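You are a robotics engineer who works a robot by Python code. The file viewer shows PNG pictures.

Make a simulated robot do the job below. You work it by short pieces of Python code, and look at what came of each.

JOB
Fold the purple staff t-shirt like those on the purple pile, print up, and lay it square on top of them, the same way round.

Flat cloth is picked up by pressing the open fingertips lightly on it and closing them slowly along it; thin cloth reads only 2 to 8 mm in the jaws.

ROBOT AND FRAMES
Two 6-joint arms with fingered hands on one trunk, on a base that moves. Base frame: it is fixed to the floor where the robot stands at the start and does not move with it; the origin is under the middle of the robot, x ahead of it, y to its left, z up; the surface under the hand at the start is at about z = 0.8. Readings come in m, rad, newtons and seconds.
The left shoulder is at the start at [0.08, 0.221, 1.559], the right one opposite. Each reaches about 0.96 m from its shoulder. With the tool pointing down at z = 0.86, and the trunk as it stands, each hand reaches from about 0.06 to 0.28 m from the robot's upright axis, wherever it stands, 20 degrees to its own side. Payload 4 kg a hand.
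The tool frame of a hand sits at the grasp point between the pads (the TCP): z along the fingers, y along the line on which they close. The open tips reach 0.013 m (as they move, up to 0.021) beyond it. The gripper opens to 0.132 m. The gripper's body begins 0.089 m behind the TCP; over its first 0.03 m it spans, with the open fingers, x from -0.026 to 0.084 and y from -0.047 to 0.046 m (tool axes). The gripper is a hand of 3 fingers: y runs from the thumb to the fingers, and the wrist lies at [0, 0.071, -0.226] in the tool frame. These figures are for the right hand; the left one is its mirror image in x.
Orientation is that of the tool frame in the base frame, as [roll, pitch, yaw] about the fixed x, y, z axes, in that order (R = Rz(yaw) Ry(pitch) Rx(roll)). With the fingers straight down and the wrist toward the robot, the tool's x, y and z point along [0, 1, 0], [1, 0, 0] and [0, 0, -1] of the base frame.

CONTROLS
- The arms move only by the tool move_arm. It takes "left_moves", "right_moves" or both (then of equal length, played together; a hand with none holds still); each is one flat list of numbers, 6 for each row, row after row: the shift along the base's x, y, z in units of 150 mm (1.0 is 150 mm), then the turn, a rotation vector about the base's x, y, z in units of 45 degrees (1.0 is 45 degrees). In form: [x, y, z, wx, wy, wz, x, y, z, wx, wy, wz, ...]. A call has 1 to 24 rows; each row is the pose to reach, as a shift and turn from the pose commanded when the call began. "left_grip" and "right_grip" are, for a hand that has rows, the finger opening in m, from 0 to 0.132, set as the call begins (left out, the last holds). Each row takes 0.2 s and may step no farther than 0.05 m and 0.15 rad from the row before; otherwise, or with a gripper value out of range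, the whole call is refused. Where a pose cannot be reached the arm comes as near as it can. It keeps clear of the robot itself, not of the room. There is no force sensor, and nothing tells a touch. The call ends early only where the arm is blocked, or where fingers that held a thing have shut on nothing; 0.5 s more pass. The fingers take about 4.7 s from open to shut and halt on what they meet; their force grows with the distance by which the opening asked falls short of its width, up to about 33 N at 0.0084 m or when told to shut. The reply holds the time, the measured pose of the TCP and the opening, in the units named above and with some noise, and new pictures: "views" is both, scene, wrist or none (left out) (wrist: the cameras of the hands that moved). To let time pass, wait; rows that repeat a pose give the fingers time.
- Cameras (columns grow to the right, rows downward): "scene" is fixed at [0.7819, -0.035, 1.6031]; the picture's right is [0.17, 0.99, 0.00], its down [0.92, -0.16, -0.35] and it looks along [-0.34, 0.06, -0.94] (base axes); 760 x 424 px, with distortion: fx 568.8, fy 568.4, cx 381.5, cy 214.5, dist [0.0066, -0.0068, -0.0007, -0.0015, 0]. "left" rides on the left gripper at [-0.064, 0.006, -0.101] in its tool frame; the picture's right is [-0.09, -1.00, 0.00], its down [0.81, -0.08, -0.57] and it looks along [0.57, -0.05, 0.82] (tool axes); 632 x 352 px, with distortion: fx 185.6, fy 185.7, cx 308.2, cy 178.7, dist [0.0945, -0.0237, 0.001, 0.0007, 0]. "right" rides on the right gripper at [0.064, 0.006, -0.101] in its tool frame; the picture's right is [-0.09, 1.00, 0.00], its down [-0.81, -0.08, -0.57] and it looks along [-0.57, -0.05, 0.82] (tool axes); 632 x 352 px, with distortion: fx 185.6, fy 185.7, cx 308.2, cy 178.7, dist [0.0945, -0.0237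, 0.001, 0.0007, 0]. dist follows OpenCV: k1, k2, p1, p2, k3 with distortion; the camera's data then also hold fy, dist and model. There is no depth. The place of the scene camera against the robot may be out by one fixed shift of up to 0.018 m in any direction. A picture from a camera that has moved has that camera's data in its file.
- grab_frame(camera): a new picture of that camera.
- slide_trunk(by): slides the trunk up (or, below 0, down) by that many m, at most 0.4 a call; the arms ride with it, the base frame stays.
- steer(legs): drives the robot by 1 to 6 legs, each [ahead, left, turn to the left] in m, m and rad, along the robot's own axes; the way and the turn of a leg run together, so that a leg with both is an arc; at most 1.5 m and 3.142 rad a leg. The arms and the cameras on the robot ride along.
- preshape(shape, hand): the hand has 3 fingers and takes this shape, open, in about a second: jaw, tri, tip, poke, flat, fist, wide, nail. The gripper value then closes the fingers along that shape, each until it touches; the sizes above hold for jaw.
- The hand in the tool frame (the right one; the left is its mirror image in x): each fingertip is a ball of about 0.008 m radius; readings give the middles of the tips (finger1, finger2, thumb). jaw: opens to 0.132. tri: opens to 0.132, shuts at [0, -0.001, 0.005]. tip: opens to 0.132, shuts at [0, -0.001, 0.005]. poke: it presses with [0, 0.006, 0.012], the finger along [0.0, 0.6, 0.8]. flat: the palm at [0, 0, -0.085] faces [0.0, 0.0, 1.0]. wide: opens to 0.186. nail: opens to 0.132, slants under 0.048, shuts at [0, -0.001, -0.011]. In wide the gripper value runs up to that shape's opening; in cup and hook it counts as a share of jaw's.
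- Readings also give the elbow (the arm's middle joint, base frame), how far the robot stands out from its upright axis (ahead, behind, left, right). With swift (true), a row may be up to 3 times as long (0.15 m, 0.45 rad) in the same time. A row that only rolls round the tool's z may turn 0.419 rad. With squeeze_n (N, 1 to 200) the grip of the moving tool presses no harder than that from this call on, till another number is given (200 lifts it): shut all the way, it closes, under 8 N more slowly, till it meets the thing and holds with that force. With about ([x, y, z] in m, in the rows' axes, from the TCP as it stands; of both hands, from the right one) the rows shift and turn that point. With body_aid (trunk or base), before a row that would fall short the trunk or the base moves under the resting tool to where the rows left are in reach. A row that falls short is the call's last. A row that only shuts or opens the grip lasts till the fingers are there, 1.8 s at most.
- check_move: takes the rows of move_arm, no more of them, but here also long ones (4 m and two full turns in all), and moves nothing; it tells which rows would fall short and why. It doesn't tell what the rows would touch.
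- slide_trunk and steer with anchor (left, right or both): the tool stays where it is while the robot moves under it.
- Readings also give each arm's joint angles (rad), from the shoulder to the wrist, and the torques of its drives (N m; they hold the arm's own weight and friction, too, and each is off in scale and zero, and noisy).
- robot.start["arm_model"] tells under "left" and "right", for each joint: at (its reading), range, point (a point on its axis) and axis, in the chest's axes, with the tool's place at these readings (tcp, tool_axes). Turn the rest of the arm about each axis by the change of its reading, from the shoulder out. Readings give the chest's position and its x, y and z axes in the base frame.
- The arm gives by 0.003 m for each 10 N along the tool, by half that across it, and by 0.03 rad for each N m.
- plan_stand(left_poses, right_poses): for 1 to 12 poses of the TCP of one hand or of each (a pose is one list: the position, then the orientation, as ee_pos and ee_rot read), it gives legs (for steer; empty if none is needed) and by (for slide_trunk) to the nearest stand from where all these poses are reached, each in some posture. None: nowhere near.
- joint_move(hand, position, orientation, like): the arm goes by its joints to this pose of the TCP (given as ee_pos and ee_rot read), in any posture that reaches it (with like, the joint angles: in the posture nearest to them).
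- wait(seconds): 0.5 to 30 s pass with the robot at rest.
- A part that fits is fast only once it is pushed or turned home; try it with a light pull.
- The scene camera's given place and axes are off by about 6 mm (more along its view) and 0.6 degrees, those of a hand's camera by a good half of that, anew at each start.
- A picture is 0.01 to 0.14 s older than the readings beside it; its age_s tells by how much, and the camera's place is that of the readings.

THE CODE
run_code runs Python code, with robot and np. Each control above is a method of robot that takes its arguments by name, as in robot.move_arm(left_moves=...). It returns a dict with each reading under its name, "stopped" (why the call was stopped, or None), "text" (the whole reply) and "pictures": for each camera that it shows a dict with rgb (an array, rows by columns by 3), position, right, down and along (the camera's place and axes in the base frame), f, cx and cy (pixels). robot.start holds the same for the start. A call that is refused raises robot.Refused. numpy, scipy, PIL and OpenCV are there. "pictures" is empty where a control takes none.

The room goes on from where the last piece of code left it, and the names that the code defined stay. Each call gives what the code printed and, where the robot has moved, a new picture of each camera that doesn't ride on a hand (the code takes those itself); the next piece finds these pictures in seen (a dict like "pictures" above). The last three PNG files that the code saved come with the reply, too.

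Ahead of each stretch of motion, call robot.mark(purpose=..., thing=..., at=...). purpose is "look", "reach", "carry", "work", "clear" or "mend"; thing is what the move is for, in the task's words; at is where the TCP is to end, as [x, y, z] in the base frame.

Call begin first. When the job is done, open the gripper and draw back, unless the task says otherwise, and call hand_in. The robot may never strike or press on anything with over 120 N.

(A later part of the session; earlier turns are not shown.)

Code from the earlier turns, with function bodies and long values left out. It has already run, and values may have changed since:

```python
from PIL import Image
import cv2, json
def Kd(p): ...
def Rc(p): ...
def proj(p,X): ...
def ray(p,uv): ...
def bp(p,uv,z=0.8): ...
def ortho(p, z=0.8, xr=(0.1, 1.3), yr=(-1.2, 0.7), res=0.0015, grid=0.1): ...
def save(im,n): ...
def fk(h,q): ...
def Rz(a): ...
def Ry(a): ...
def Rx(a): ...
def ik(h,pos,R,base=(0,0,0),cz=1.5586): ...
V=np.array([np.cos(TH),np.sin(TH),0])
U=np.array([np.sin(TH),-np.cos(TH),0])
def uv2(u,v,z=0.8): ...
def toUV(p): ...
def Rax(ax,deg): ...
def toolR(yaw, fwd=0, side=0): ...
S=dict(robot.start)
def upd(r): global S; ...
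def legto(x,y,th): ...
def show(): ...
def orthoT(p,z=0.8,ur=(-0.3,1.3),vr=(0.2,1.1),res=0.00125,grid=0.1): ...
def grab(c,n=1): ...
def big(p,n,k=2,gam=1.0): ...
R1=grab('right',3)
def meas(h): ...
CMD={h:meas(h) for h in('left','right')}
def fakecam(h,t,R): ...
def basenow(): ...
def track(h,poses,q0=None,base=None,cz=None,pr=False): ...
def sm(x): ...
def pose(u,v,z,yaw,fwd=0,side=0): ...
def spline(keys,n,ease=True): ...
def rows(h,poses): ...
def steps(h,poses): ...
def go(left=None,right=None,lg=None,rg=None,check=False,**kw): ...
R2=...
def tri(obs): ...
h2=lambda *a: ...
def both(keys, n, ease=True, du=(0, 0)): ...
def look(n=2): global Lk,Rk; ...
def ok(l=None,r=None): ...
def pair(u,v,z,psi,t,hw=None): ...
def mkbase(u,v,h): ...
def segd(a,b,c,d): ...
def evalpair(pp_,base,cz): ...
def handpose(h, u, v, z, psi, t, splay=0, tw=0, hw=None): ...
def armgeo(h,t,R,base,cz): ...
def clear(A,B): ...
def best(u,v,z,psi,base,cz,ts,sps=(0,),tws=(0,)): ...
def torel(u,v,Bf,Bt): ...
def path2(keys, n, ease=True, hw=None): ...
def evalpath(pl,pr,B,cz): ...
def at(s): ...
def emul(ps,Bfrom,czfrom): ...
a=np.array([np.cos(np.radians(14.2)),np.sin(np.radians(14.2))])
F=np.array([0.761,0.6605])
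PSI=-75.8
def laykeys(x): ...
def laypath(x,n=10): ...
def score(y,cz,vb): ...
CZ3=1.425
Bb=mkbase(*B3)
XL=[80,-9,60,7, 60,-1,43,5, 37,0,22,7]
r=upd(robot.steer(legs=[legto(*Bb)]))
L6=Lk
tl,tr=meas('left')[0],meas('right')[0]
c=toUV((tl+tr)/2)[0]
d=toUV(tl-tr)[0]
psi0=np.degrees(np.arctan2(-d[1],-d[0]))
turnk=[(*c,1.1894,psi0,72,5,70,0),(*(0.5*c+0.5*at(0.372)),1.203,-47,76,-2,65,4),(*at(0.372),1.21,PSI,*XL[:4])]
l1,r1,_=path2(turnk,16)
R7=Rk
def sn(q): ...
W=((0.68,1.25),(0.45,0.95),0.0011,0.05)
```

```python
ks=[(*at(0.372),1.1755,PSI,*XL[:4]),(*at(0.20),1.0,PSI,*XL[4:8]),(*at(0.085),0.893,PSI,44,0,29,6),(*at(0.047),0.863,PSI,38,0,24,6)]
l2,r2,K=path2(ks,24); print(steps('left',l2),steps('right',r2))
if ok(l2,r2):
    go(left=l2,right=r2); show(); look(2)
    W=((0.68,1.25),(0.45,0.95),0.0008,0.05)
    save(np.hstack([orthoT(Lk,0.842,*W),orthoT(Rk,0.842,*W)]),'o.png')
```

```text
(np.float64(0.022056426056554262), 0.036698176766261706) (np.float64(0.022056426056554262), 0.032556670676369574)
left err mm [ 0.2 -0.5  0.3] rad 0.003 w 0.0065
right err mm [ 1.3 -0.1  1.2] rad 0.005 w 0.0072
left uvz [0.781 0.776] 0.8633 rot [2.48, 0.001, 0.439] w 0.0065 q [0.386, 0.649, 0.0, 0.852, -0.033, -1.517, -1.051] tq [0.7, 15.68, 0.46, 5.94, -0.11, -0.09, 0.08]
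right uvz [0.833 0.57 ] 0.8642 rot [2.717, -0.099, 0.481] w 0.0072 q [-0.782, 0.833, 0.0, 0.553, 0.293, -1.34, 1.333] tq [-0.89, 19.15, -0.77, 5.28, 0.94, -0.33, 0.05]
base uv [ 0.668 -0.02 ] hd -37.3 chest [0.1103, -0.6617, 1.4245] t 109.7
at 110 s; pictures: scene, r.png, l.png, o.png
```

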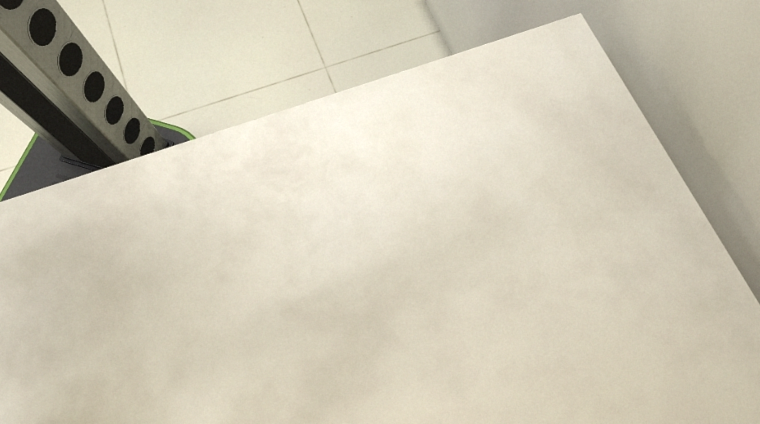

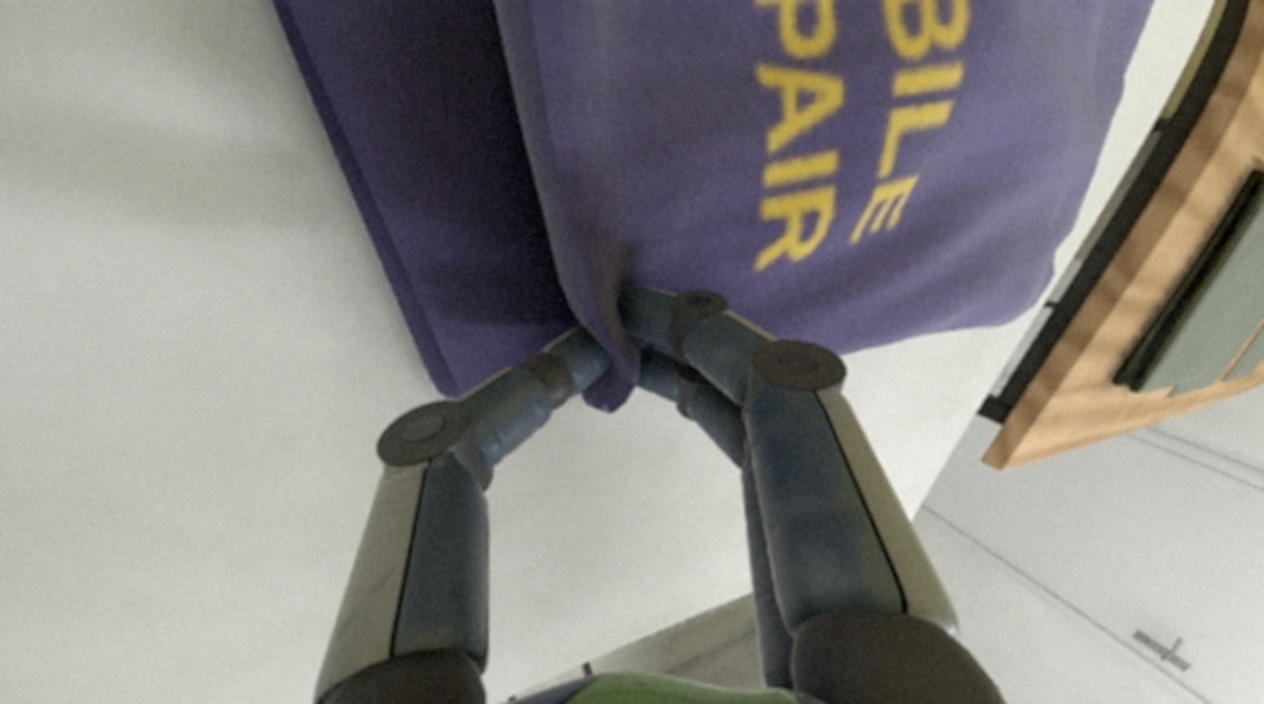

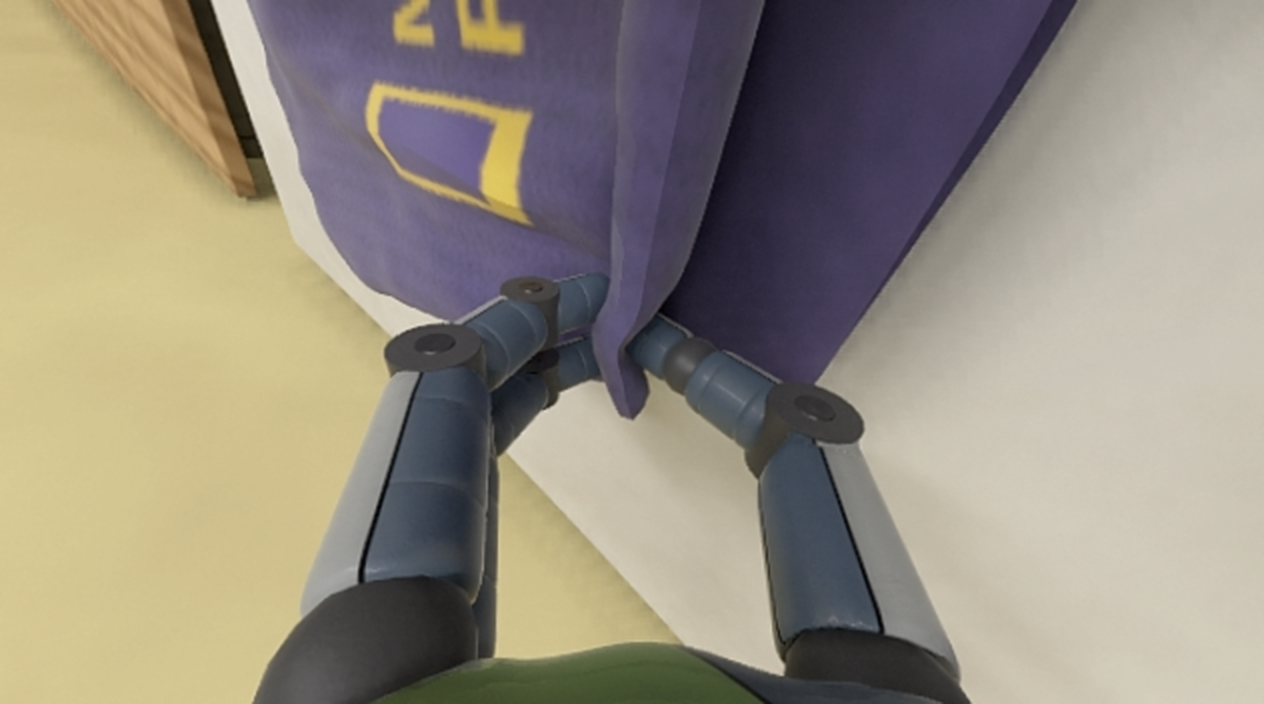

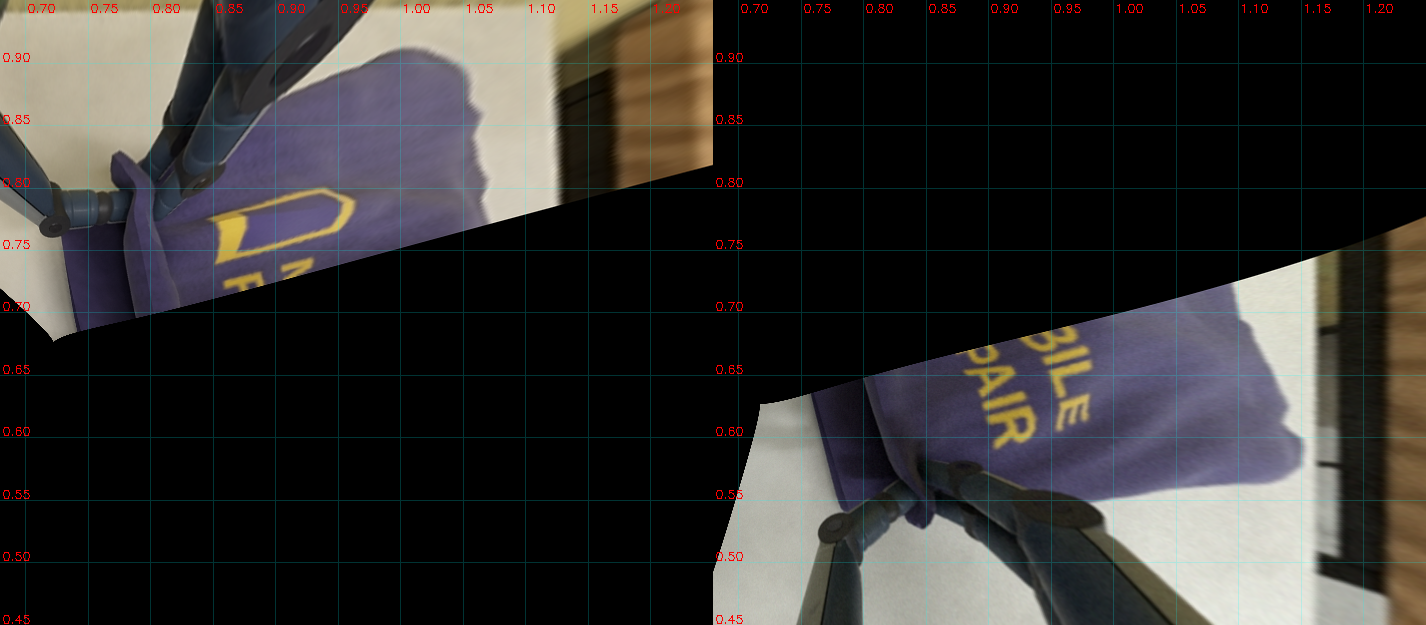

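```python
R8,L8=Rk,Lk
for z in (0.822,0.828):
    print('pile top edge',z,sn(toUV(bp(R8,[h2(288,0),h2(370,200),h2(455,392)],z))).round(3).tolist(),sn(toUV(bp(L8,[h2(1052,0),h2(920,215),h2(818,380)],z))).round(3).tolist())
print('pile low edge',sn(toUV(bp(R8,[h2(272,0),h2(357,205),h2(440,392)],0.81))).round(3).tolist(),sn(toUV(bp(L8,[h2(1077,0),h2(960,180)],0.81))).round(3).tolist())
for z in (0.855,0.865,0.875,0.885):
    print('my fold',z,sn(toUV(bp(R8,[h2(494,0),h2(535,180),h2(610,412)],z))).round(3).tolist(),sn(toUV(bp(L8,[h2(764,0),h2(715,180),h2(630,418)],z))).round(3).tolist())
for z in (0.84,0.85,0.86):
    print('phone',z,sn(toUV(bp(L8,[h2(533,110),h2(530,224),h2(373,82),h2(400,175)],z))).round(3).tolist(),'R foot',sn(toUV(bp(R8,[h2(755,270)],z))).round(3).tolist())
print('pile phone',sn(np.array([[0.812,0.727],[0.803,0.767],[0.897,0.748]])).round(3).tolist(), 'R foot',sn(np.array([[0.862,0.593]])).round(3))
print('cams',L8['position'][2],R8['position'][2])
```

```text
pile top edge 0.822 [[-0.009, -0.018], [-0.009, -0.061], [-0.006, -0.131]] [[-0.01, 0.025], [-0.009, 0.063], [-0.007, 0.116]]
pile top edge 0.828 [[-0.008, -0.02], [-0.008, -0.061], [-0.005, -0.128]] [[-0.01, 0.026], [-0.009, 0.062], [-0.007, 0.112]]
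pile low edge [[-0.014, -0.016], [-0.014, -0.063], [-0.012, -0.136]] [[-0.014, 0.024], [-0.012, 0.056]]
my fold 0.855 [[0.032, -0.025], [0.034, -0.058], [0.046, -0.14]] [[0.03, 0.03], [0.031, 0.059], [0.043, 0.144]]
my fold 0.865 [[0.03, -0.028], [0.031, -0.058], [0.043, -0.132]] [[0.025, 0.031], [0.026, 0.057], [0.037, 0.133]]
my fold 0.875 [[0.028, -0.03], [0.029, -0.057], [0.04, -0.124]] [[0.021, 0.033], [0.022, 0.055], [0.031, 0.122]]
my fold 0.885 [[0.026, -0.033], [0.027, -0.057], [0.036, -0.116]] [[0.017, 0.034], [0.018, 0.054], [0.026, 0.111]]
phone 0.84 [[0.109, 0.053], [0.113, 0.091], [0.214, 0.056], [0.21, 0.093]] R foot [[0.124, -0.103]]
phone 0.85 [[0.098, 0.052], [0.101, 0.087], [0.193, 0.054], [0.19, 0.088]] R foot [[0.115, -0.099]]
phone 0.86 [[0.086, 0.051], [0.09, 0.082], [0.172, 0.053], [0.169, 0.083]] R foot [[0.106, -0.095]]
pile phone [[0.066, 0.052], [0.067, 0.093], [0.153, 0.051]] R foot [[ 0.081 -0.09 ]]
cams 0.946 0.9648
at 110 s; pictures: none, as the robot has not moved
```

```python
N=np.array([-a[1],a[0]])
def at2(s,n=0.002): return F+s*a+n*N
ks=[(*at(0.047),0.863,PSI,38,0,24,6),(*at2(0.014),0.853,PSI,36,0,22,6)]
l3,r3,K=path2(ks,5)
if ok(l3,r3):
    go(left=l3,right=r3); show(); look(2)
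```

```text
left err mm [ 0.2 -1.5  2.6] rad 0.005 w 0.0064
right err mm [ 3.7 -1.2  6.4] rad 0.015 w 0.0078
left uvz [0.749 0.769] 0.8556 rot [2.511, -0.003, 0.44] w 0.0064 q [0.426, 0.613, 0.0, 0.899, -0.061, -1.536, -1.087] tq [2.35, 12.99, 0.55, 4.39, -0.89, -0.42, -0.01]
right uvz [0.802 0.566] 0.8594 rot [2.742, -0.101, 0.474] w 0.0078 q [-0.824, 0.869, 0.0, 0.466, 0.319, -1.283, 1.358] tq [-3.74, 12.97, -0.72, 2.01, 1.98, -0.51, 0.0]
base uv [ 0.668 -0.02 ] hd -37.3 chest [0.1084, -0.6626, 1.4247] t 111.3
at 111 s; pictures: scene, r.png, l.png
```

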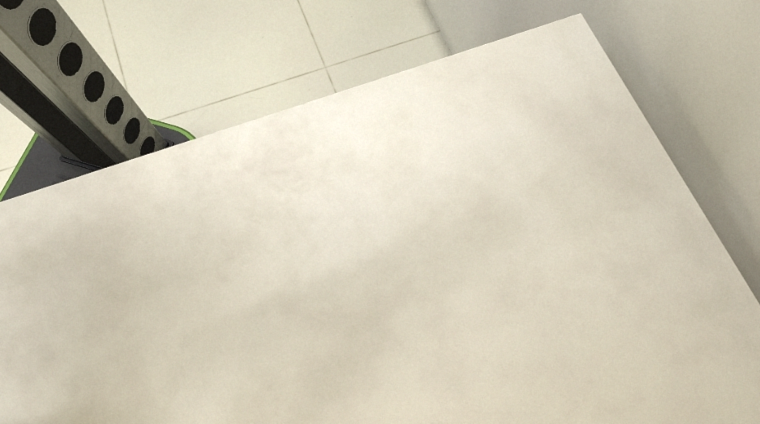

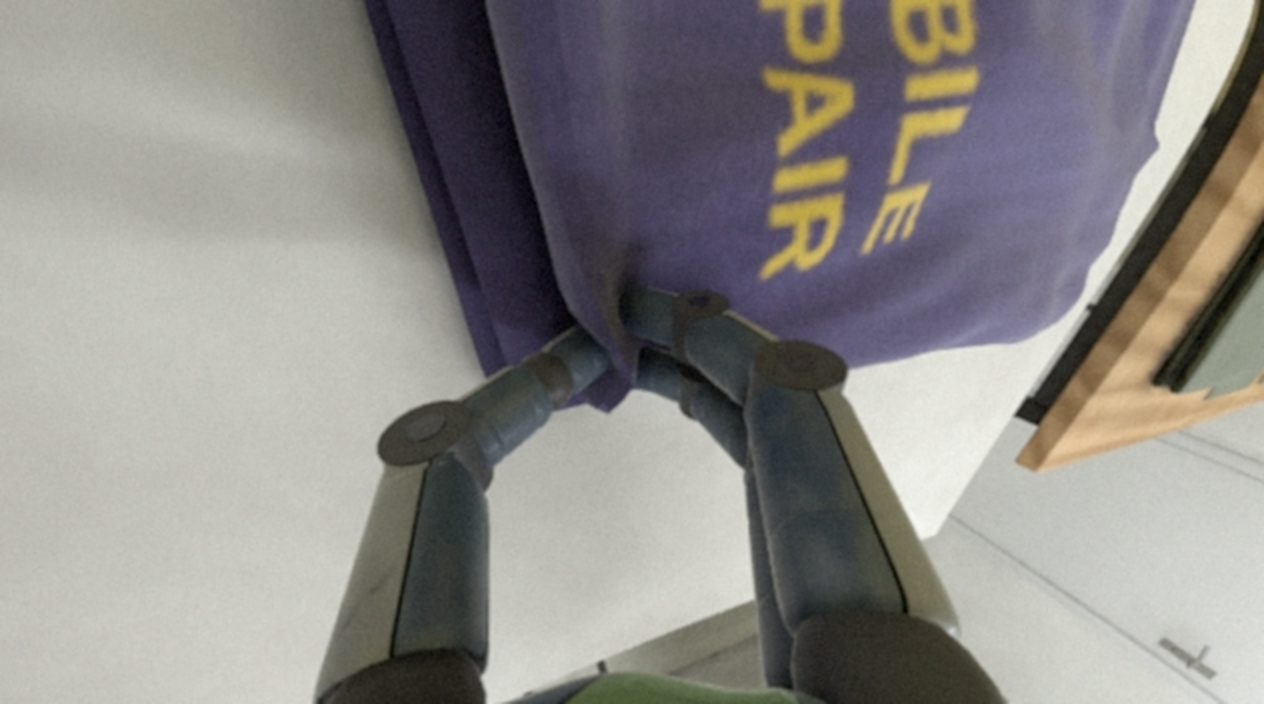

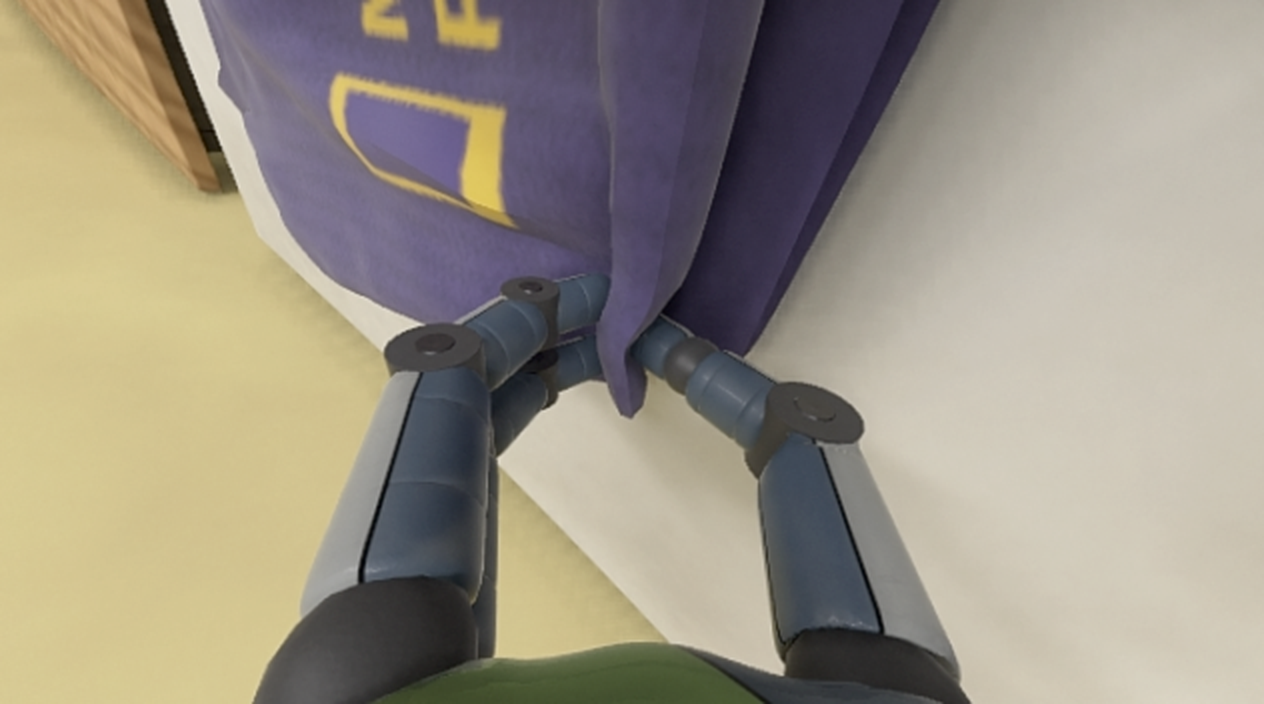

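```python
R9,L9=Rk,Lk
for z in (0.822,0.83,0.84):
    print('pile top edge',z,sn(toUV(bp(R9,[h2(385,0),h2(447,200),h2(507,358)],z))).round(3).tolist(),sn(toUV(bp(L9,[h2(903,0),h2(810,200),h2(742,350)],z))).round(3).tolist())
    print('   before',sn(toUV(bp(R8,[h2(288,0),h2(370,200),h2(455,392)],z))).round(3).tolist(),sn(toUV(bp(L8,[h2(1052,0),h2(920,215),h2(818,380)],z))).round(3).tolist())
for z in (0.81,0.82):
    print('pile low edge',sn(toUV(bp(R9,[h2(363,0),h2(425,200),h2(485,375)],z))).round(3).tolist(),sn(toUV(bp(L9,[h2(940,0),h2(835,200),h2(752,350)],z))).round(3).tolist())
for z in (0.855,0.865,0.875):
    print('my fold',z,sn(toUV(bp(R9,[h2(486,0),h2(530,180),h2(608,412)],z))).round(3).tolist(),sn(toUV(bp(L9,[h2(762,0),h2(715,180),h2(628,417)],z))).round(3).tolist())
print('phone',tri([(L8,h2(533,110)),(L9,h2(505,107))]),tri([(L8,h2(373,82)),(L9,h2(337,73))]))
for h in CMD:
    t,R=meas(h); print(h,[np.r_[sn(toUV(t+R@np.array(f)))[0],(t+R@np.array(f))[2]].round(3).tolist() for f in S[h+'_fingertips']])
W=((0.66,0.96),(0.47,0.87),0.0008,0.05)
def mos(Lp,Rp,z,W):
    A=orthoT(Lp,z,*W[:3],0); B=orthoT(Rp,z,*W[:3],0); return np.maximum(A,B)
save(np.hstack([mos(L8,R8,0.825,W),mos(L9,R9,0.825,W),orthoT(R2,0.825,*W)]),'o.png')
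```

```text
pile top edge 0.822 [[-0.02, -0.015], [-0.02, -0.059], [-0.016, -0.117]] [[-0.021, 0.028], [-0.019, 0.065], [-0.016, 0.114]]
   before [[-0.009, -0.018], [-0.009, -0.061], [-0.006, -0.131]] [[-0.01, 0.025], [-0.009, 0.063], [-0.007, 0.116]]
pile top edge 0.83 [[-0.02, -0.017], [-0.02, -0.058], [-0.016, -0.113]] [[-0.022, 0.029], [-0.02, 0.063], [-0.017, 0.109]]
   before [[-0.008, -0.02], [-0.008, -0.061], [-0.005, -0.127]] [[-0.01, 0.027], [-0.009, 0.062], [-0.007, 0.111]]
pile top edge 0.84 [[-0.02, -0.019], [-0.02, -0.058], [-0.016, -0.108]] [[-0.024, 0.03], [-0.022, 0.062], [-0.019, 0.104]]
   before [[-0.007, -0.023], [-0.007, -0.06], [-0.004, -0.121]] [[-0.01, 0.028], [-0.009, 0.06], [-0.007, 0.105]]
pile low edge [[-0.025, -0.012], [-0.027, -0.059], [-0.026, -0.128]] [[-0.026, 0.026], [-0.023, 0.066], [-0.017, 0.12]]
pile low edge [[-0.025, -0.014], [-0.026, -0.058], [-0.025, -0.122]] [[-0.027, 0.028], [-0.024, 0.064], [-0.018, 0.114]]
my fold 0.855 [[-0.001, -0.022], [0.001, -0.054], [0.013, -0.132]] [[-0.005, 0.032], [-0.005, 0.059], [0.007, 0.138]]
my fold 0.865 [[-0.003, -0.025], [-0.001, -0.054], [0.01, -0.124]] [[-0.009, 0.034], [-0.009, 0.057], [0.002, 0.127]]
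my fold 0.875 [[-0.004, -0.027], [-0.003, -0.053], [0.007, -0.116]] [[-0.013, 0.035], [-0.013, 0.056], [-0.004, 0.116]]
phone (array([1.331, 0.904, 0.386]), [[0.1, 1.0], [-0.2, -1.0]]) (array([1.433, 0.915, 0.603]), [[-0.1, -0.2], [0.0, 0.1]])
left [[0.027, 0.096, 0.859], [0.027, 0.121, 0.86], [0.012, 0.108, 0.851]]
right [[0.025, -0.09, 0.859], [0.027, -0.114, 0.859], [0.008, -0.102, 0.854]]
at 111 s; pictures: o.png
```

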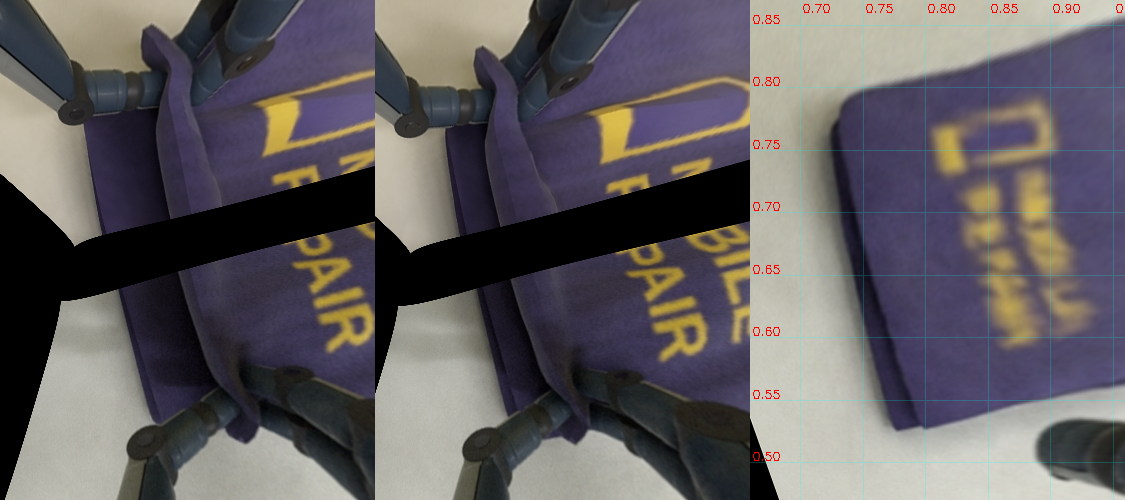

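```python
ks=[(*at2(0.0155),0.861,PSI,36,0,22,6),(*at2(0.0155),0.868,PSI,36,0,22,6),(*at2(0.012),0.870,PSI,36,0,22,6),(*at2(0.007),0.870,PSI,36,0,22,6),(*at2(0.003),0.869,PSI,36,0,22,6)]
l4=[handpose('left',*k[:6]) for k in ks]; r4=[handpose('right',*k[:4],k[6],k[7]) for k in ks]
if ok(l4,r4):
    robot.mark(purpose='mend',thing='folded purple staff t-shirt, square on the pile',at=r4[-1][0].tolist())
    go(left=l4,right=r4); show(); look(2)
    save(np.hstack([mos(L9,R9,0.825,W),mos(Lk,Rk,0.825,W)]),'o.png')
```

```text
left err mm [0.5 0.  0.4] rad 0.004 w 0.0062
right err mm [ 0.7 -0.1  0.6] rad 0.003 w 0.0073
left uvz [0.737 0.767] 0.8694 rot [2.513, 0.0, 0.44] w 0.0062 q [0.442, 0.581, 0.0, 0.995, -0.063, -1.604, -1.108] tq [1.39, 14.55, 0.54, 6.38, 0.0, -0.03, 0.02]
right uvz [0.79 0.56] 0.8696 rot [2.754, -0.099, 0.477] w 0.0073 q [-0.838, 0.805, 0.0, 0.625, 0.325, -1.37, 1.396] tq [0.21, 21.12, -0.71, 6.72, 0.32, -0.19, 0.05]
base uv [ 0.668 -0.02 ] hd -37.3 chest [0.1106, -0.6607, 1.4245] t 112.7
at 113 s; pictures: scene, r.png, l.png, o.png
```

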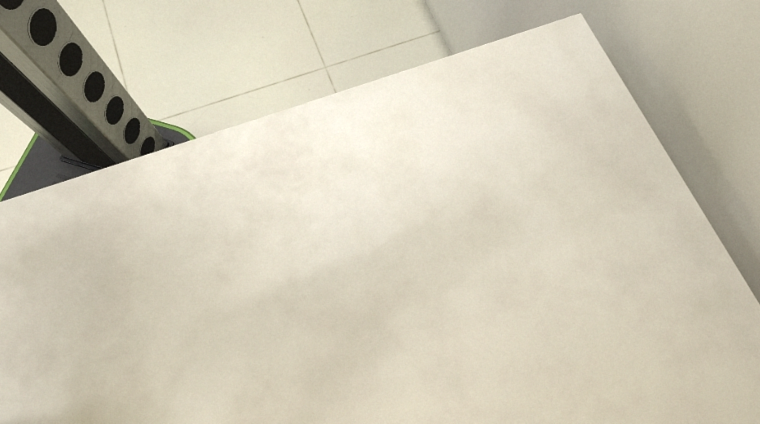

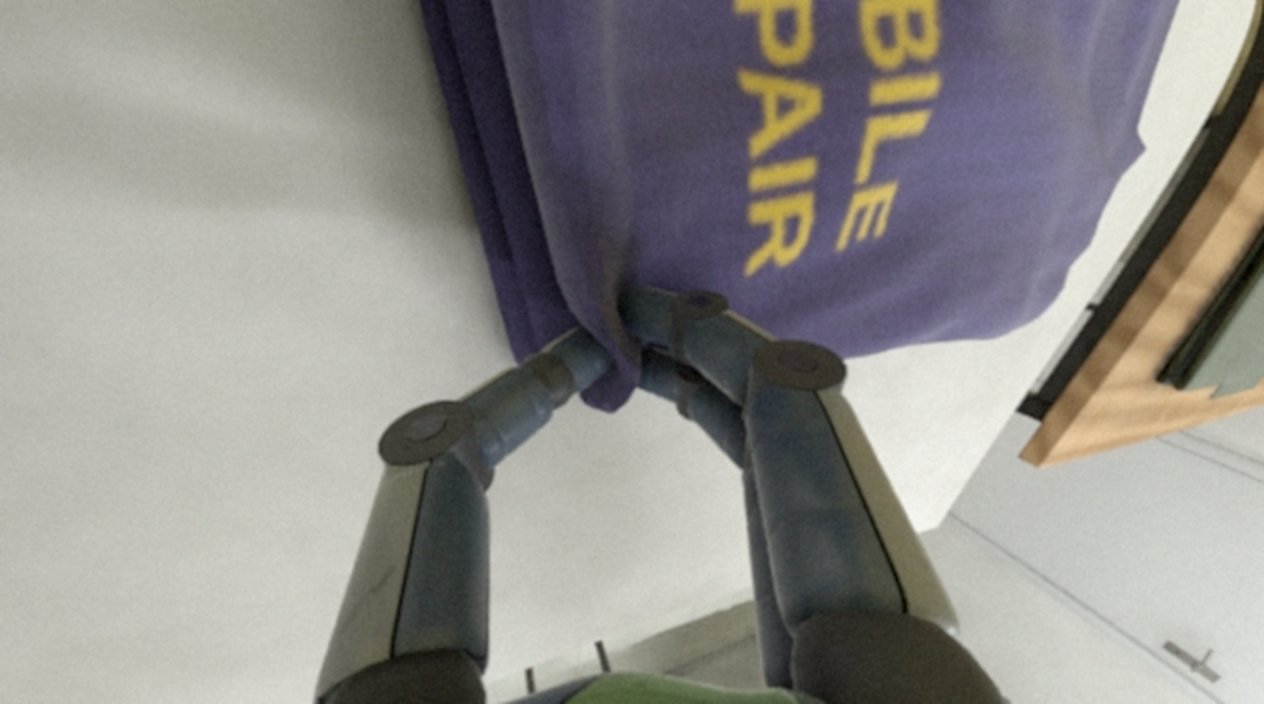

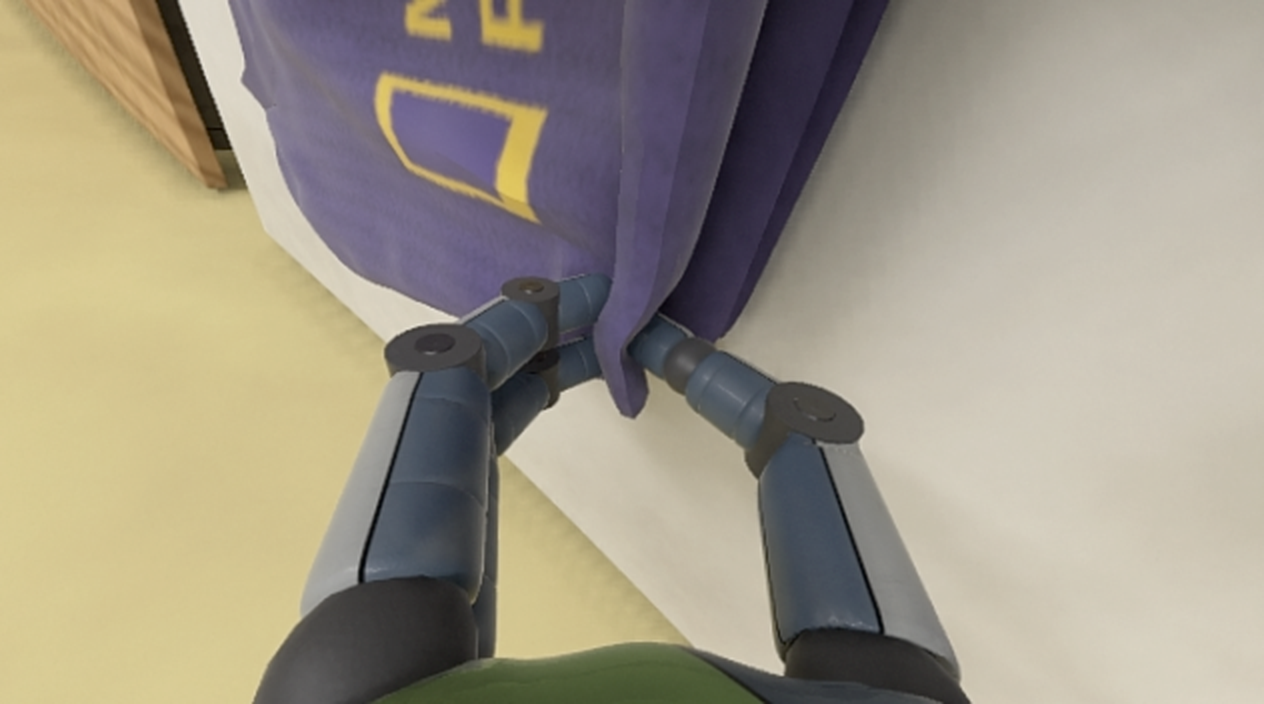

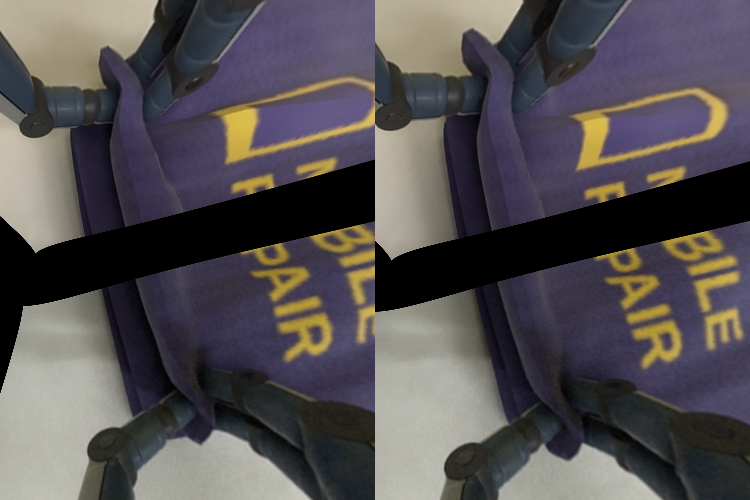

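```python
ks=[(*at2(0.003-0.0012*i),0.869+0.0008*i,PSI,36,0,22,6) for i in range(1,8)]
l5=[handpose('left',*k[:6]) for k in ks]; r5=[handpose('right',*k[:4],k[6],k[7]) for k in ks]
k2=[ks[-1],(*at2(-0.035),0.90,PSI,38,0,26,6),(*at2(-0.03),0.97,PSI,46,3,38,6),(*at2(0.04),1.07,PSI,58,6,52,8)]
l6,r6,_=path2(k2,15)
Bn,czn=basenow(); print(evalpath(l5+l6,r5+r6,Bn,czn).T.round(2),steps('left',l5+l6),steps('right',r5+r6))
if ok(l5+l6,r5+r6):
    robot.mark(purpose='clear',thing='folded purple staff t-shirt on the pile',at=r6[-1][0].tolist())
    go(left=l5+l6,right=r5+r6,lg=0.132,rg=0.132); show(); look(3)
    W=((0.62,1.22),(0.42,0.98),0.0008,0.05)
    save(np.hstack([orthoT(Lk,0.845,*W),orthoT(Rk,0.845,*W)]),'o.png')
```

```text
[[ 0.42  0.42  0.42  0.41  0.41  0.4   0.4   0.37  0.34  0.31  0.28  0.25  0.21  0.18  0.15  0.13  0.12  0.11  0.1   0.1   0.1   0.1 ]
 [ 0.21  0.22  0.22  0.23  0.24  0.24  0.25  0.29  0.34  0.38  0.43  0.48  0.45  0.4   0.37  0.33  0.3   0.27  0.25  0.23  0.21  0.2 ]
 [ 0.04  0.04  0.04  0.04  0.04  0.04  0.04  0.03  0.02  0.02  0.01  0.01  0.   -0.   -0.   -0.   -0.    0.    0.01  0.01  0.01  0.02]] (np.float64(0.018918676960240584), 0.04299841747535975) (np.float64(0.018918676960240584), 0.05771663564815683)
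left err mm [-0.2 -0.3 -0.1] rad 0.002 w 0.1313
right err mm [-0.3 -0.3  0.3] rad 0.003 w 0.132
left uvz [0.773 0.776] 1.0699 rot [2.128, 0.057, 0.348] w 0.1313 q [0.52, 0.648, 0.0, 1.339, 0.339, -1.925, -1.141] tq [0.46, 15.38, 0.35, 6.46, 0.62, 0.02, 0.04]
right uvz [0.826 0.568] 1.0703 rot [2.231, -0.084, 0.546] w 0.132 q [-0.962, 0.766, 0.0, 1.162, -0.216, -1.826, 1.464] tq [0.7, 22.27, -0.82, 7.06, -0.52, -0.07, 0.0]
base uv [ 0.668 -0.02 ] hd -37.3 chest [0.1107, -0.6606, 1.4245] t 117.7
at 118 s; pictures: scene, r.png, l.png, o.png
```

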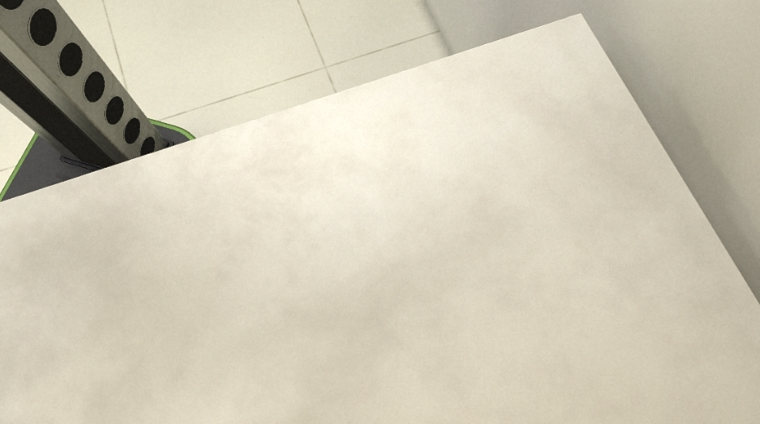

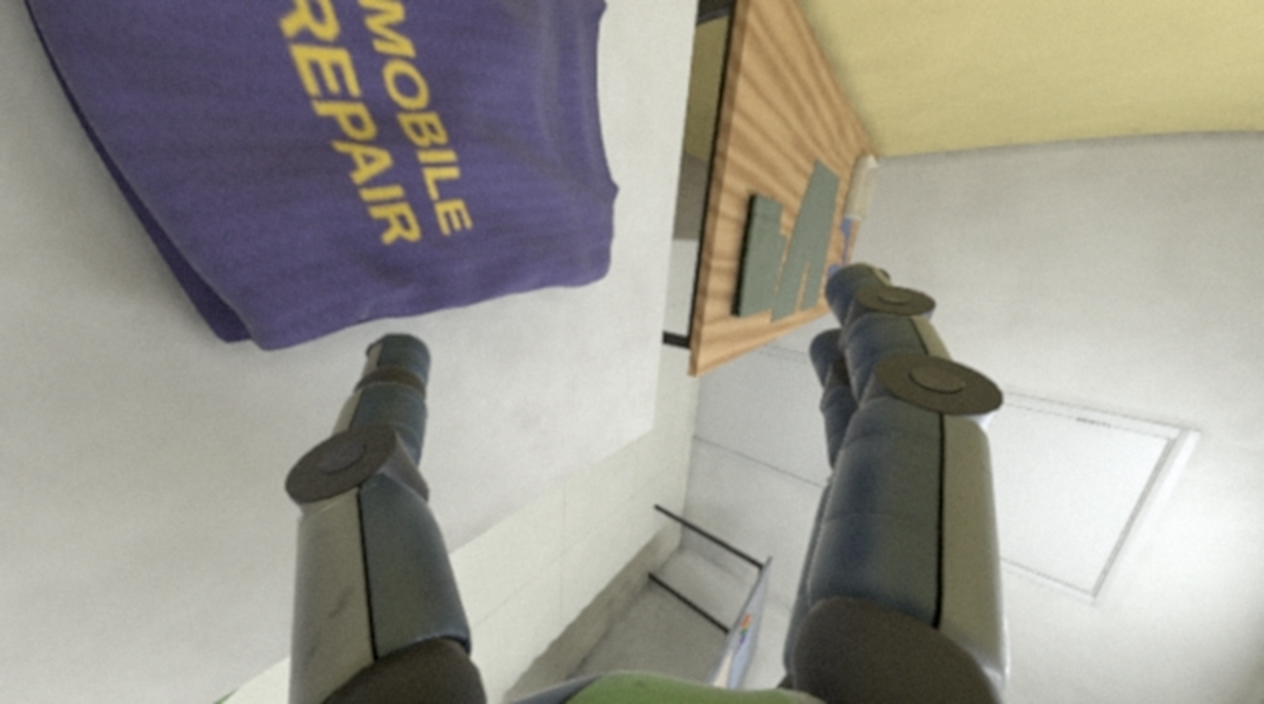

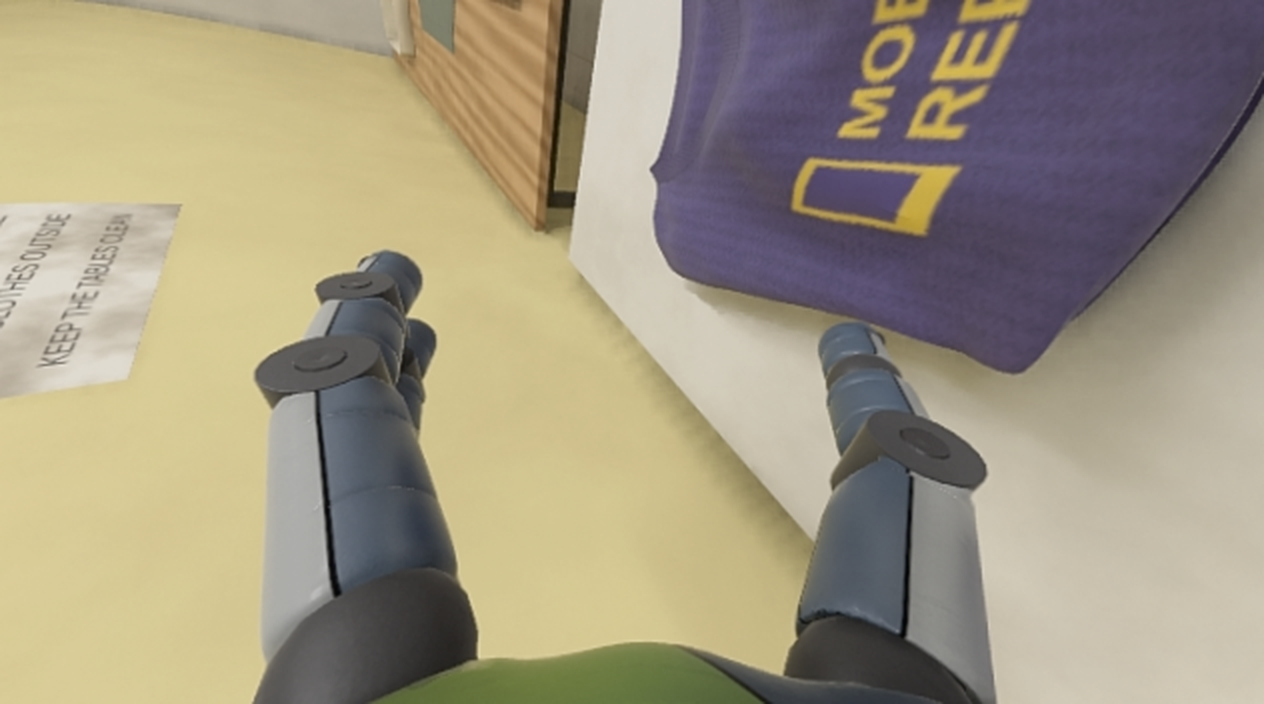

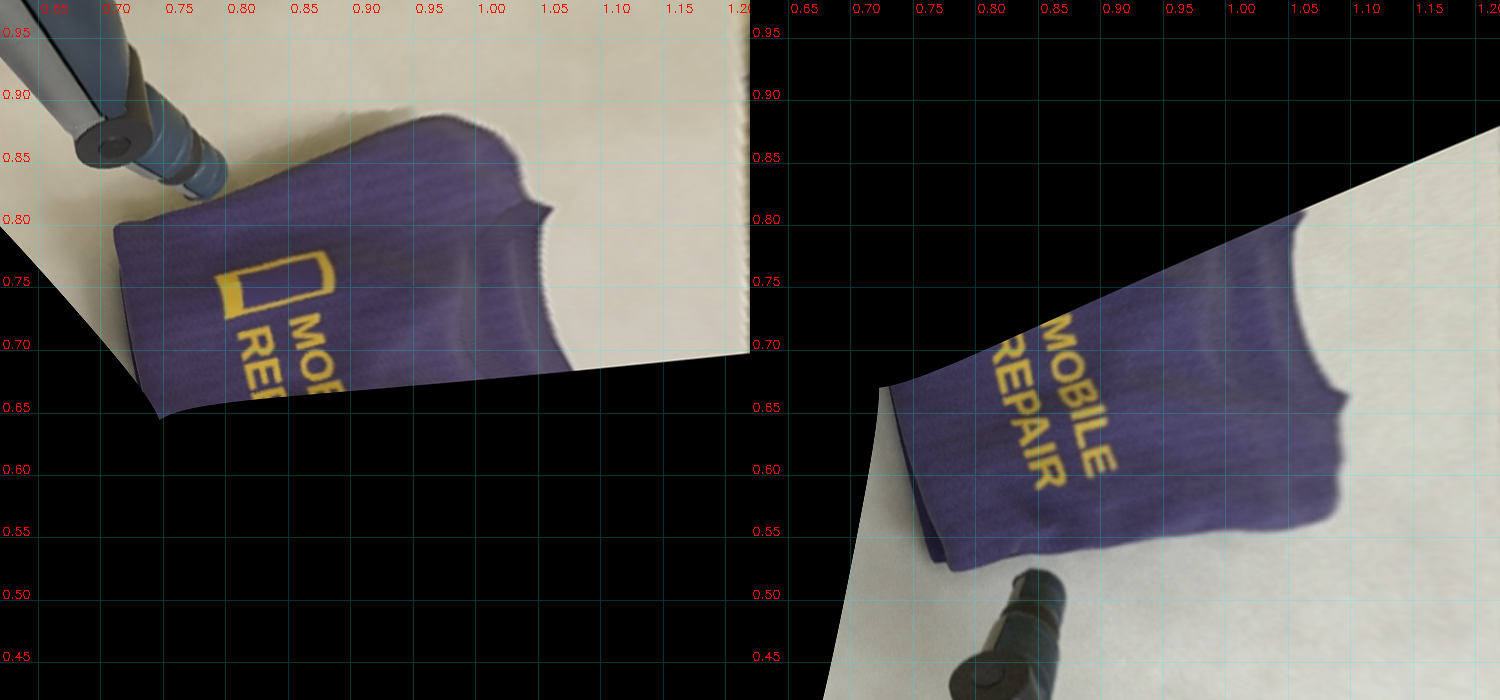

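```python
RF,LF=grab('right',4),grab('left',4)
def trs(obs):
    X,e=tri(obs); return np.r_[sn(X[:2])[0],X[2]].round(3),e
print('far collar tip',trs([(LF,h2(650,169)),(RF,h2(607,6))]))
print('R foot of first R',trs([(LF,h2(958,139)),(RF,h2(283,20))]))
def orthoS(p,z,sr=(-0.08,0.40),nr=(-0.22,0.22),res=0.0006):
    ss=np.arange(sr[0],sr[1],res); ns=np.arange(nr[1],nr[0],-res); A,B=np.meshgrid(ss,ns)
    q=F+A.ravel()[:,None]*a+B.ravel()[:,None]*N; X=q[:,:1]*U+q[:,1:]*V+np.array([0,0,z])
    uv=proj(p,X).astype(np.float32)
    return cv2.remap(np.ascontiguousarray(p['rgb']),uv[:,0].reshape(A.shape),uv[:,1].reshape(A.shape),cv2.INTER_CUBIC)
def gridS(im,sr=(-0.08,0.40),nr=(-0.22,0.22),res=0.0006):
    im=im.copy(); ov=im.copy()
    for g in np.arange(-0.2,0.21,0.05):
        y=int(round((nr[1]-g)/res)); cv2.line(ov,(0,y),(im.shape[1],y),(0,255,255),1)
        for I in(im,ov): cv2.putText(I,'%.2f'%g,(2,y-2),0,0.4,(255,0,0),1)
    for g in np.arange(-0.05,0.4,0.05):
        x=int(round((g-sr[0])/res)); cv2.line(ov,(x,0),(x,im.shape[0]),(0,255,255),1)
        for I in(im,ov): cv2.putText(I,'%.2f'%g,(x+2,12),0,0.4,(255,0,0),1)
    return cv2.addWeighted(im,0.8,ov,0.2,0)
def purple(im): im=im.astype(int); return ((im[...,2]-im[...,1])>12)&((im[...,0]-im[...,1])>-2)
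pim=orthoS(R2,0.825,(-0.06,0.42)); m=cv2.morphologyEx(purple(pim).astype(np.uint8),cv2.MORPH_CLOSE,np.ones((9,9),np.uint8))
PC=max(cv2.findContours(m,cv2.RETR_EXTERNAL,cv2.CHAIN_APPROX_NONE)[0],key=cv2.contourArea)
def final(Lp,Rp,z):
    A=orthoS(Lp,z); B=orthoS(Rp,z); k=int(0.20/0.0006); im=B.copy(); im[:k]=A[:k]; im[im.sum(2)==0]=np.maximum(A,B)[im.sum(2)==0]
    im=gridS(im); cv2.drawContours(im,[PC],-1,(255,60,60),1); return im
save(np.hstack([final(LF,RF,0.845),gridS(pim)]),'o.png')
ims=[]
for z in (0.84,0.85,0.86):
    A=orthoS(LF,z,(0,0.36),(-0.06,0.09),0.0004); B=orthoS(RF,z,(0,0.36),(-0.06,0.09),0.0004); ims.append(np.stack([A[...,0],B[...,0],B[...,0]],-1))
save(np.vstack(ims),'cmp.png')
```

```text
far collar tip (array([0.347, 0.076, 0.831]), [[-0.3, -0.0], [-0.4, 0.1]])
R foot of first R (array([0.083, 0.037, 0.783]), [[0.6, -0.0], [0.5, -0.0]])
at 118 s; pictures: o.png, cmp.png
```

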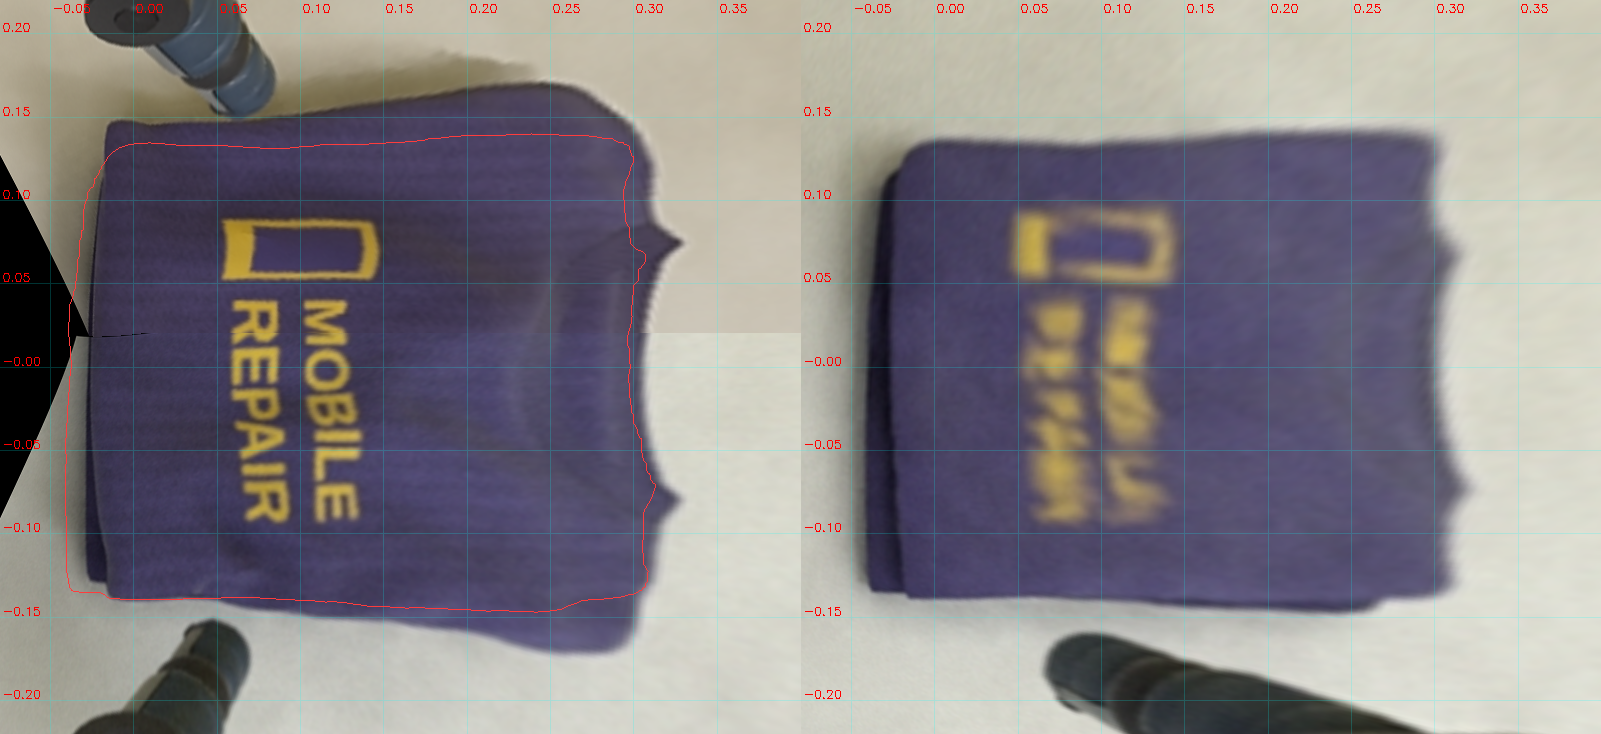

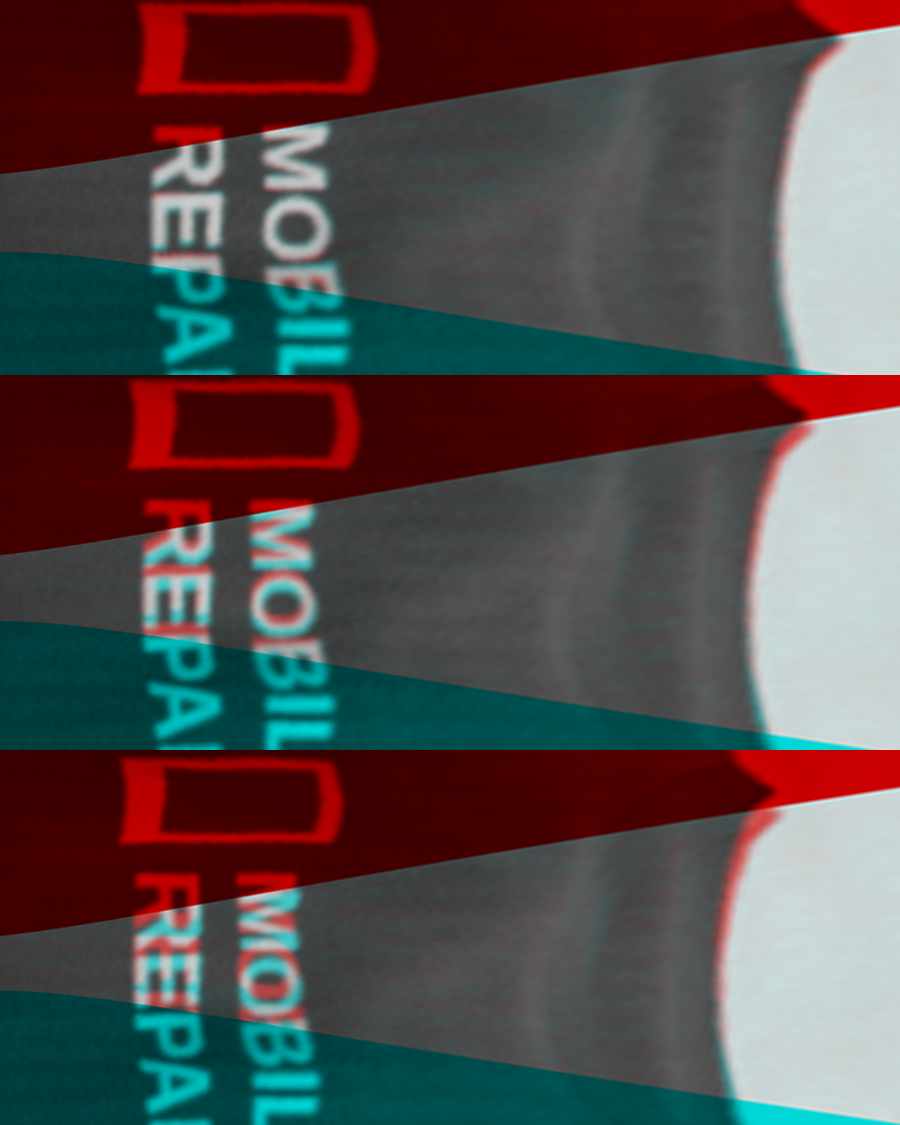

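```python
def edge(p,z,side):
    im=orthoS(p,z,(0.0,0.36),(-0.26,0.26),0.001); m=purple(im); out=[]
    for s in (0.12,0.16,0.20,0.24,0.27):
        col=m[:,int(s/0.001)]; ns=0.26-np.arange(len(col))*0.001
        i=np.argmin(abs(ns-side*0.115)); st=-side
        while 0<i<len(col)-1 and col[i:i+4*st:st].any(): i+=st
        out.append(round(float(ns[i]),3))
    return out
for z in (0.82,0.83,0.84,0.85,0.86):
    print(z,'far',edge(LF,z,1),edge(L9,z,1),' near',edge(RF,z,-1),edge(R9,z,-1))
A=Image.fromarray((255*(LF['rgb']/255.)**0.7).astype(np.uint8)).crop((310,40,560,200)).resize((1000,640),Image.BICUBIC)
B=Image.fromarray((255*(RF['rgb']/255.)**0.7).astype(np.uint8)).crop((90,40,340,200)).resize((1000,640),Image.BICUBIC)
A.save('zl.png'); B.save('zr.png')
```

```text
0.82 far [0.158, 0.164, 0.168, 0.175, 0.174] [0.145, 0.175, 0.195, 0.202, 0.204]  near [-0.158, -0.161, -0.166, -0.173, -0.181] [-0.143, -0.163, -0.187, -0.192, -0.195]
0.83 far [0.156, 0.161, 0.165, 0.172, 0.168] [0.147, 0.174, 0.186, 0.191, 0.193]  near [-0.156, -0.158, -0.163, -0.172, -0.178] [-0.142, -0.165, -0.179, -0.183, -0.19]
0.84 far [0.153, 0.159, 0.163, 0.168, 0.163] [0.149, 0.17, 0.176, 0.179, 0.181]  near [-0.153, -0.156, -0.161, -0.171, -0.175] [-0.139, -0.166, -0.172, -0.177, -0.183]
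0.85 far [0.151, 0.156, 0.161, 0.163, 0.153] [0.149, 0.161, 0.165, 0.167, 0.161]  near [-0.15, -0.154, -0.159, -0.169, -0.17] [-0.138, -0.159, -0.163, -0.171, -0.178]
0.86 far [0.148, 0.154, 0.159, 0.157, 0.143] [0.145, 0.151, 0.154, 0.145, 0.115]  near [-0.147, -0.151, -0.157, -0.167, -0.165] [-0.14, -0.151, -0.156, -0.166, -0.163]
at 118 s; pictures: zl.png, zr.png
```

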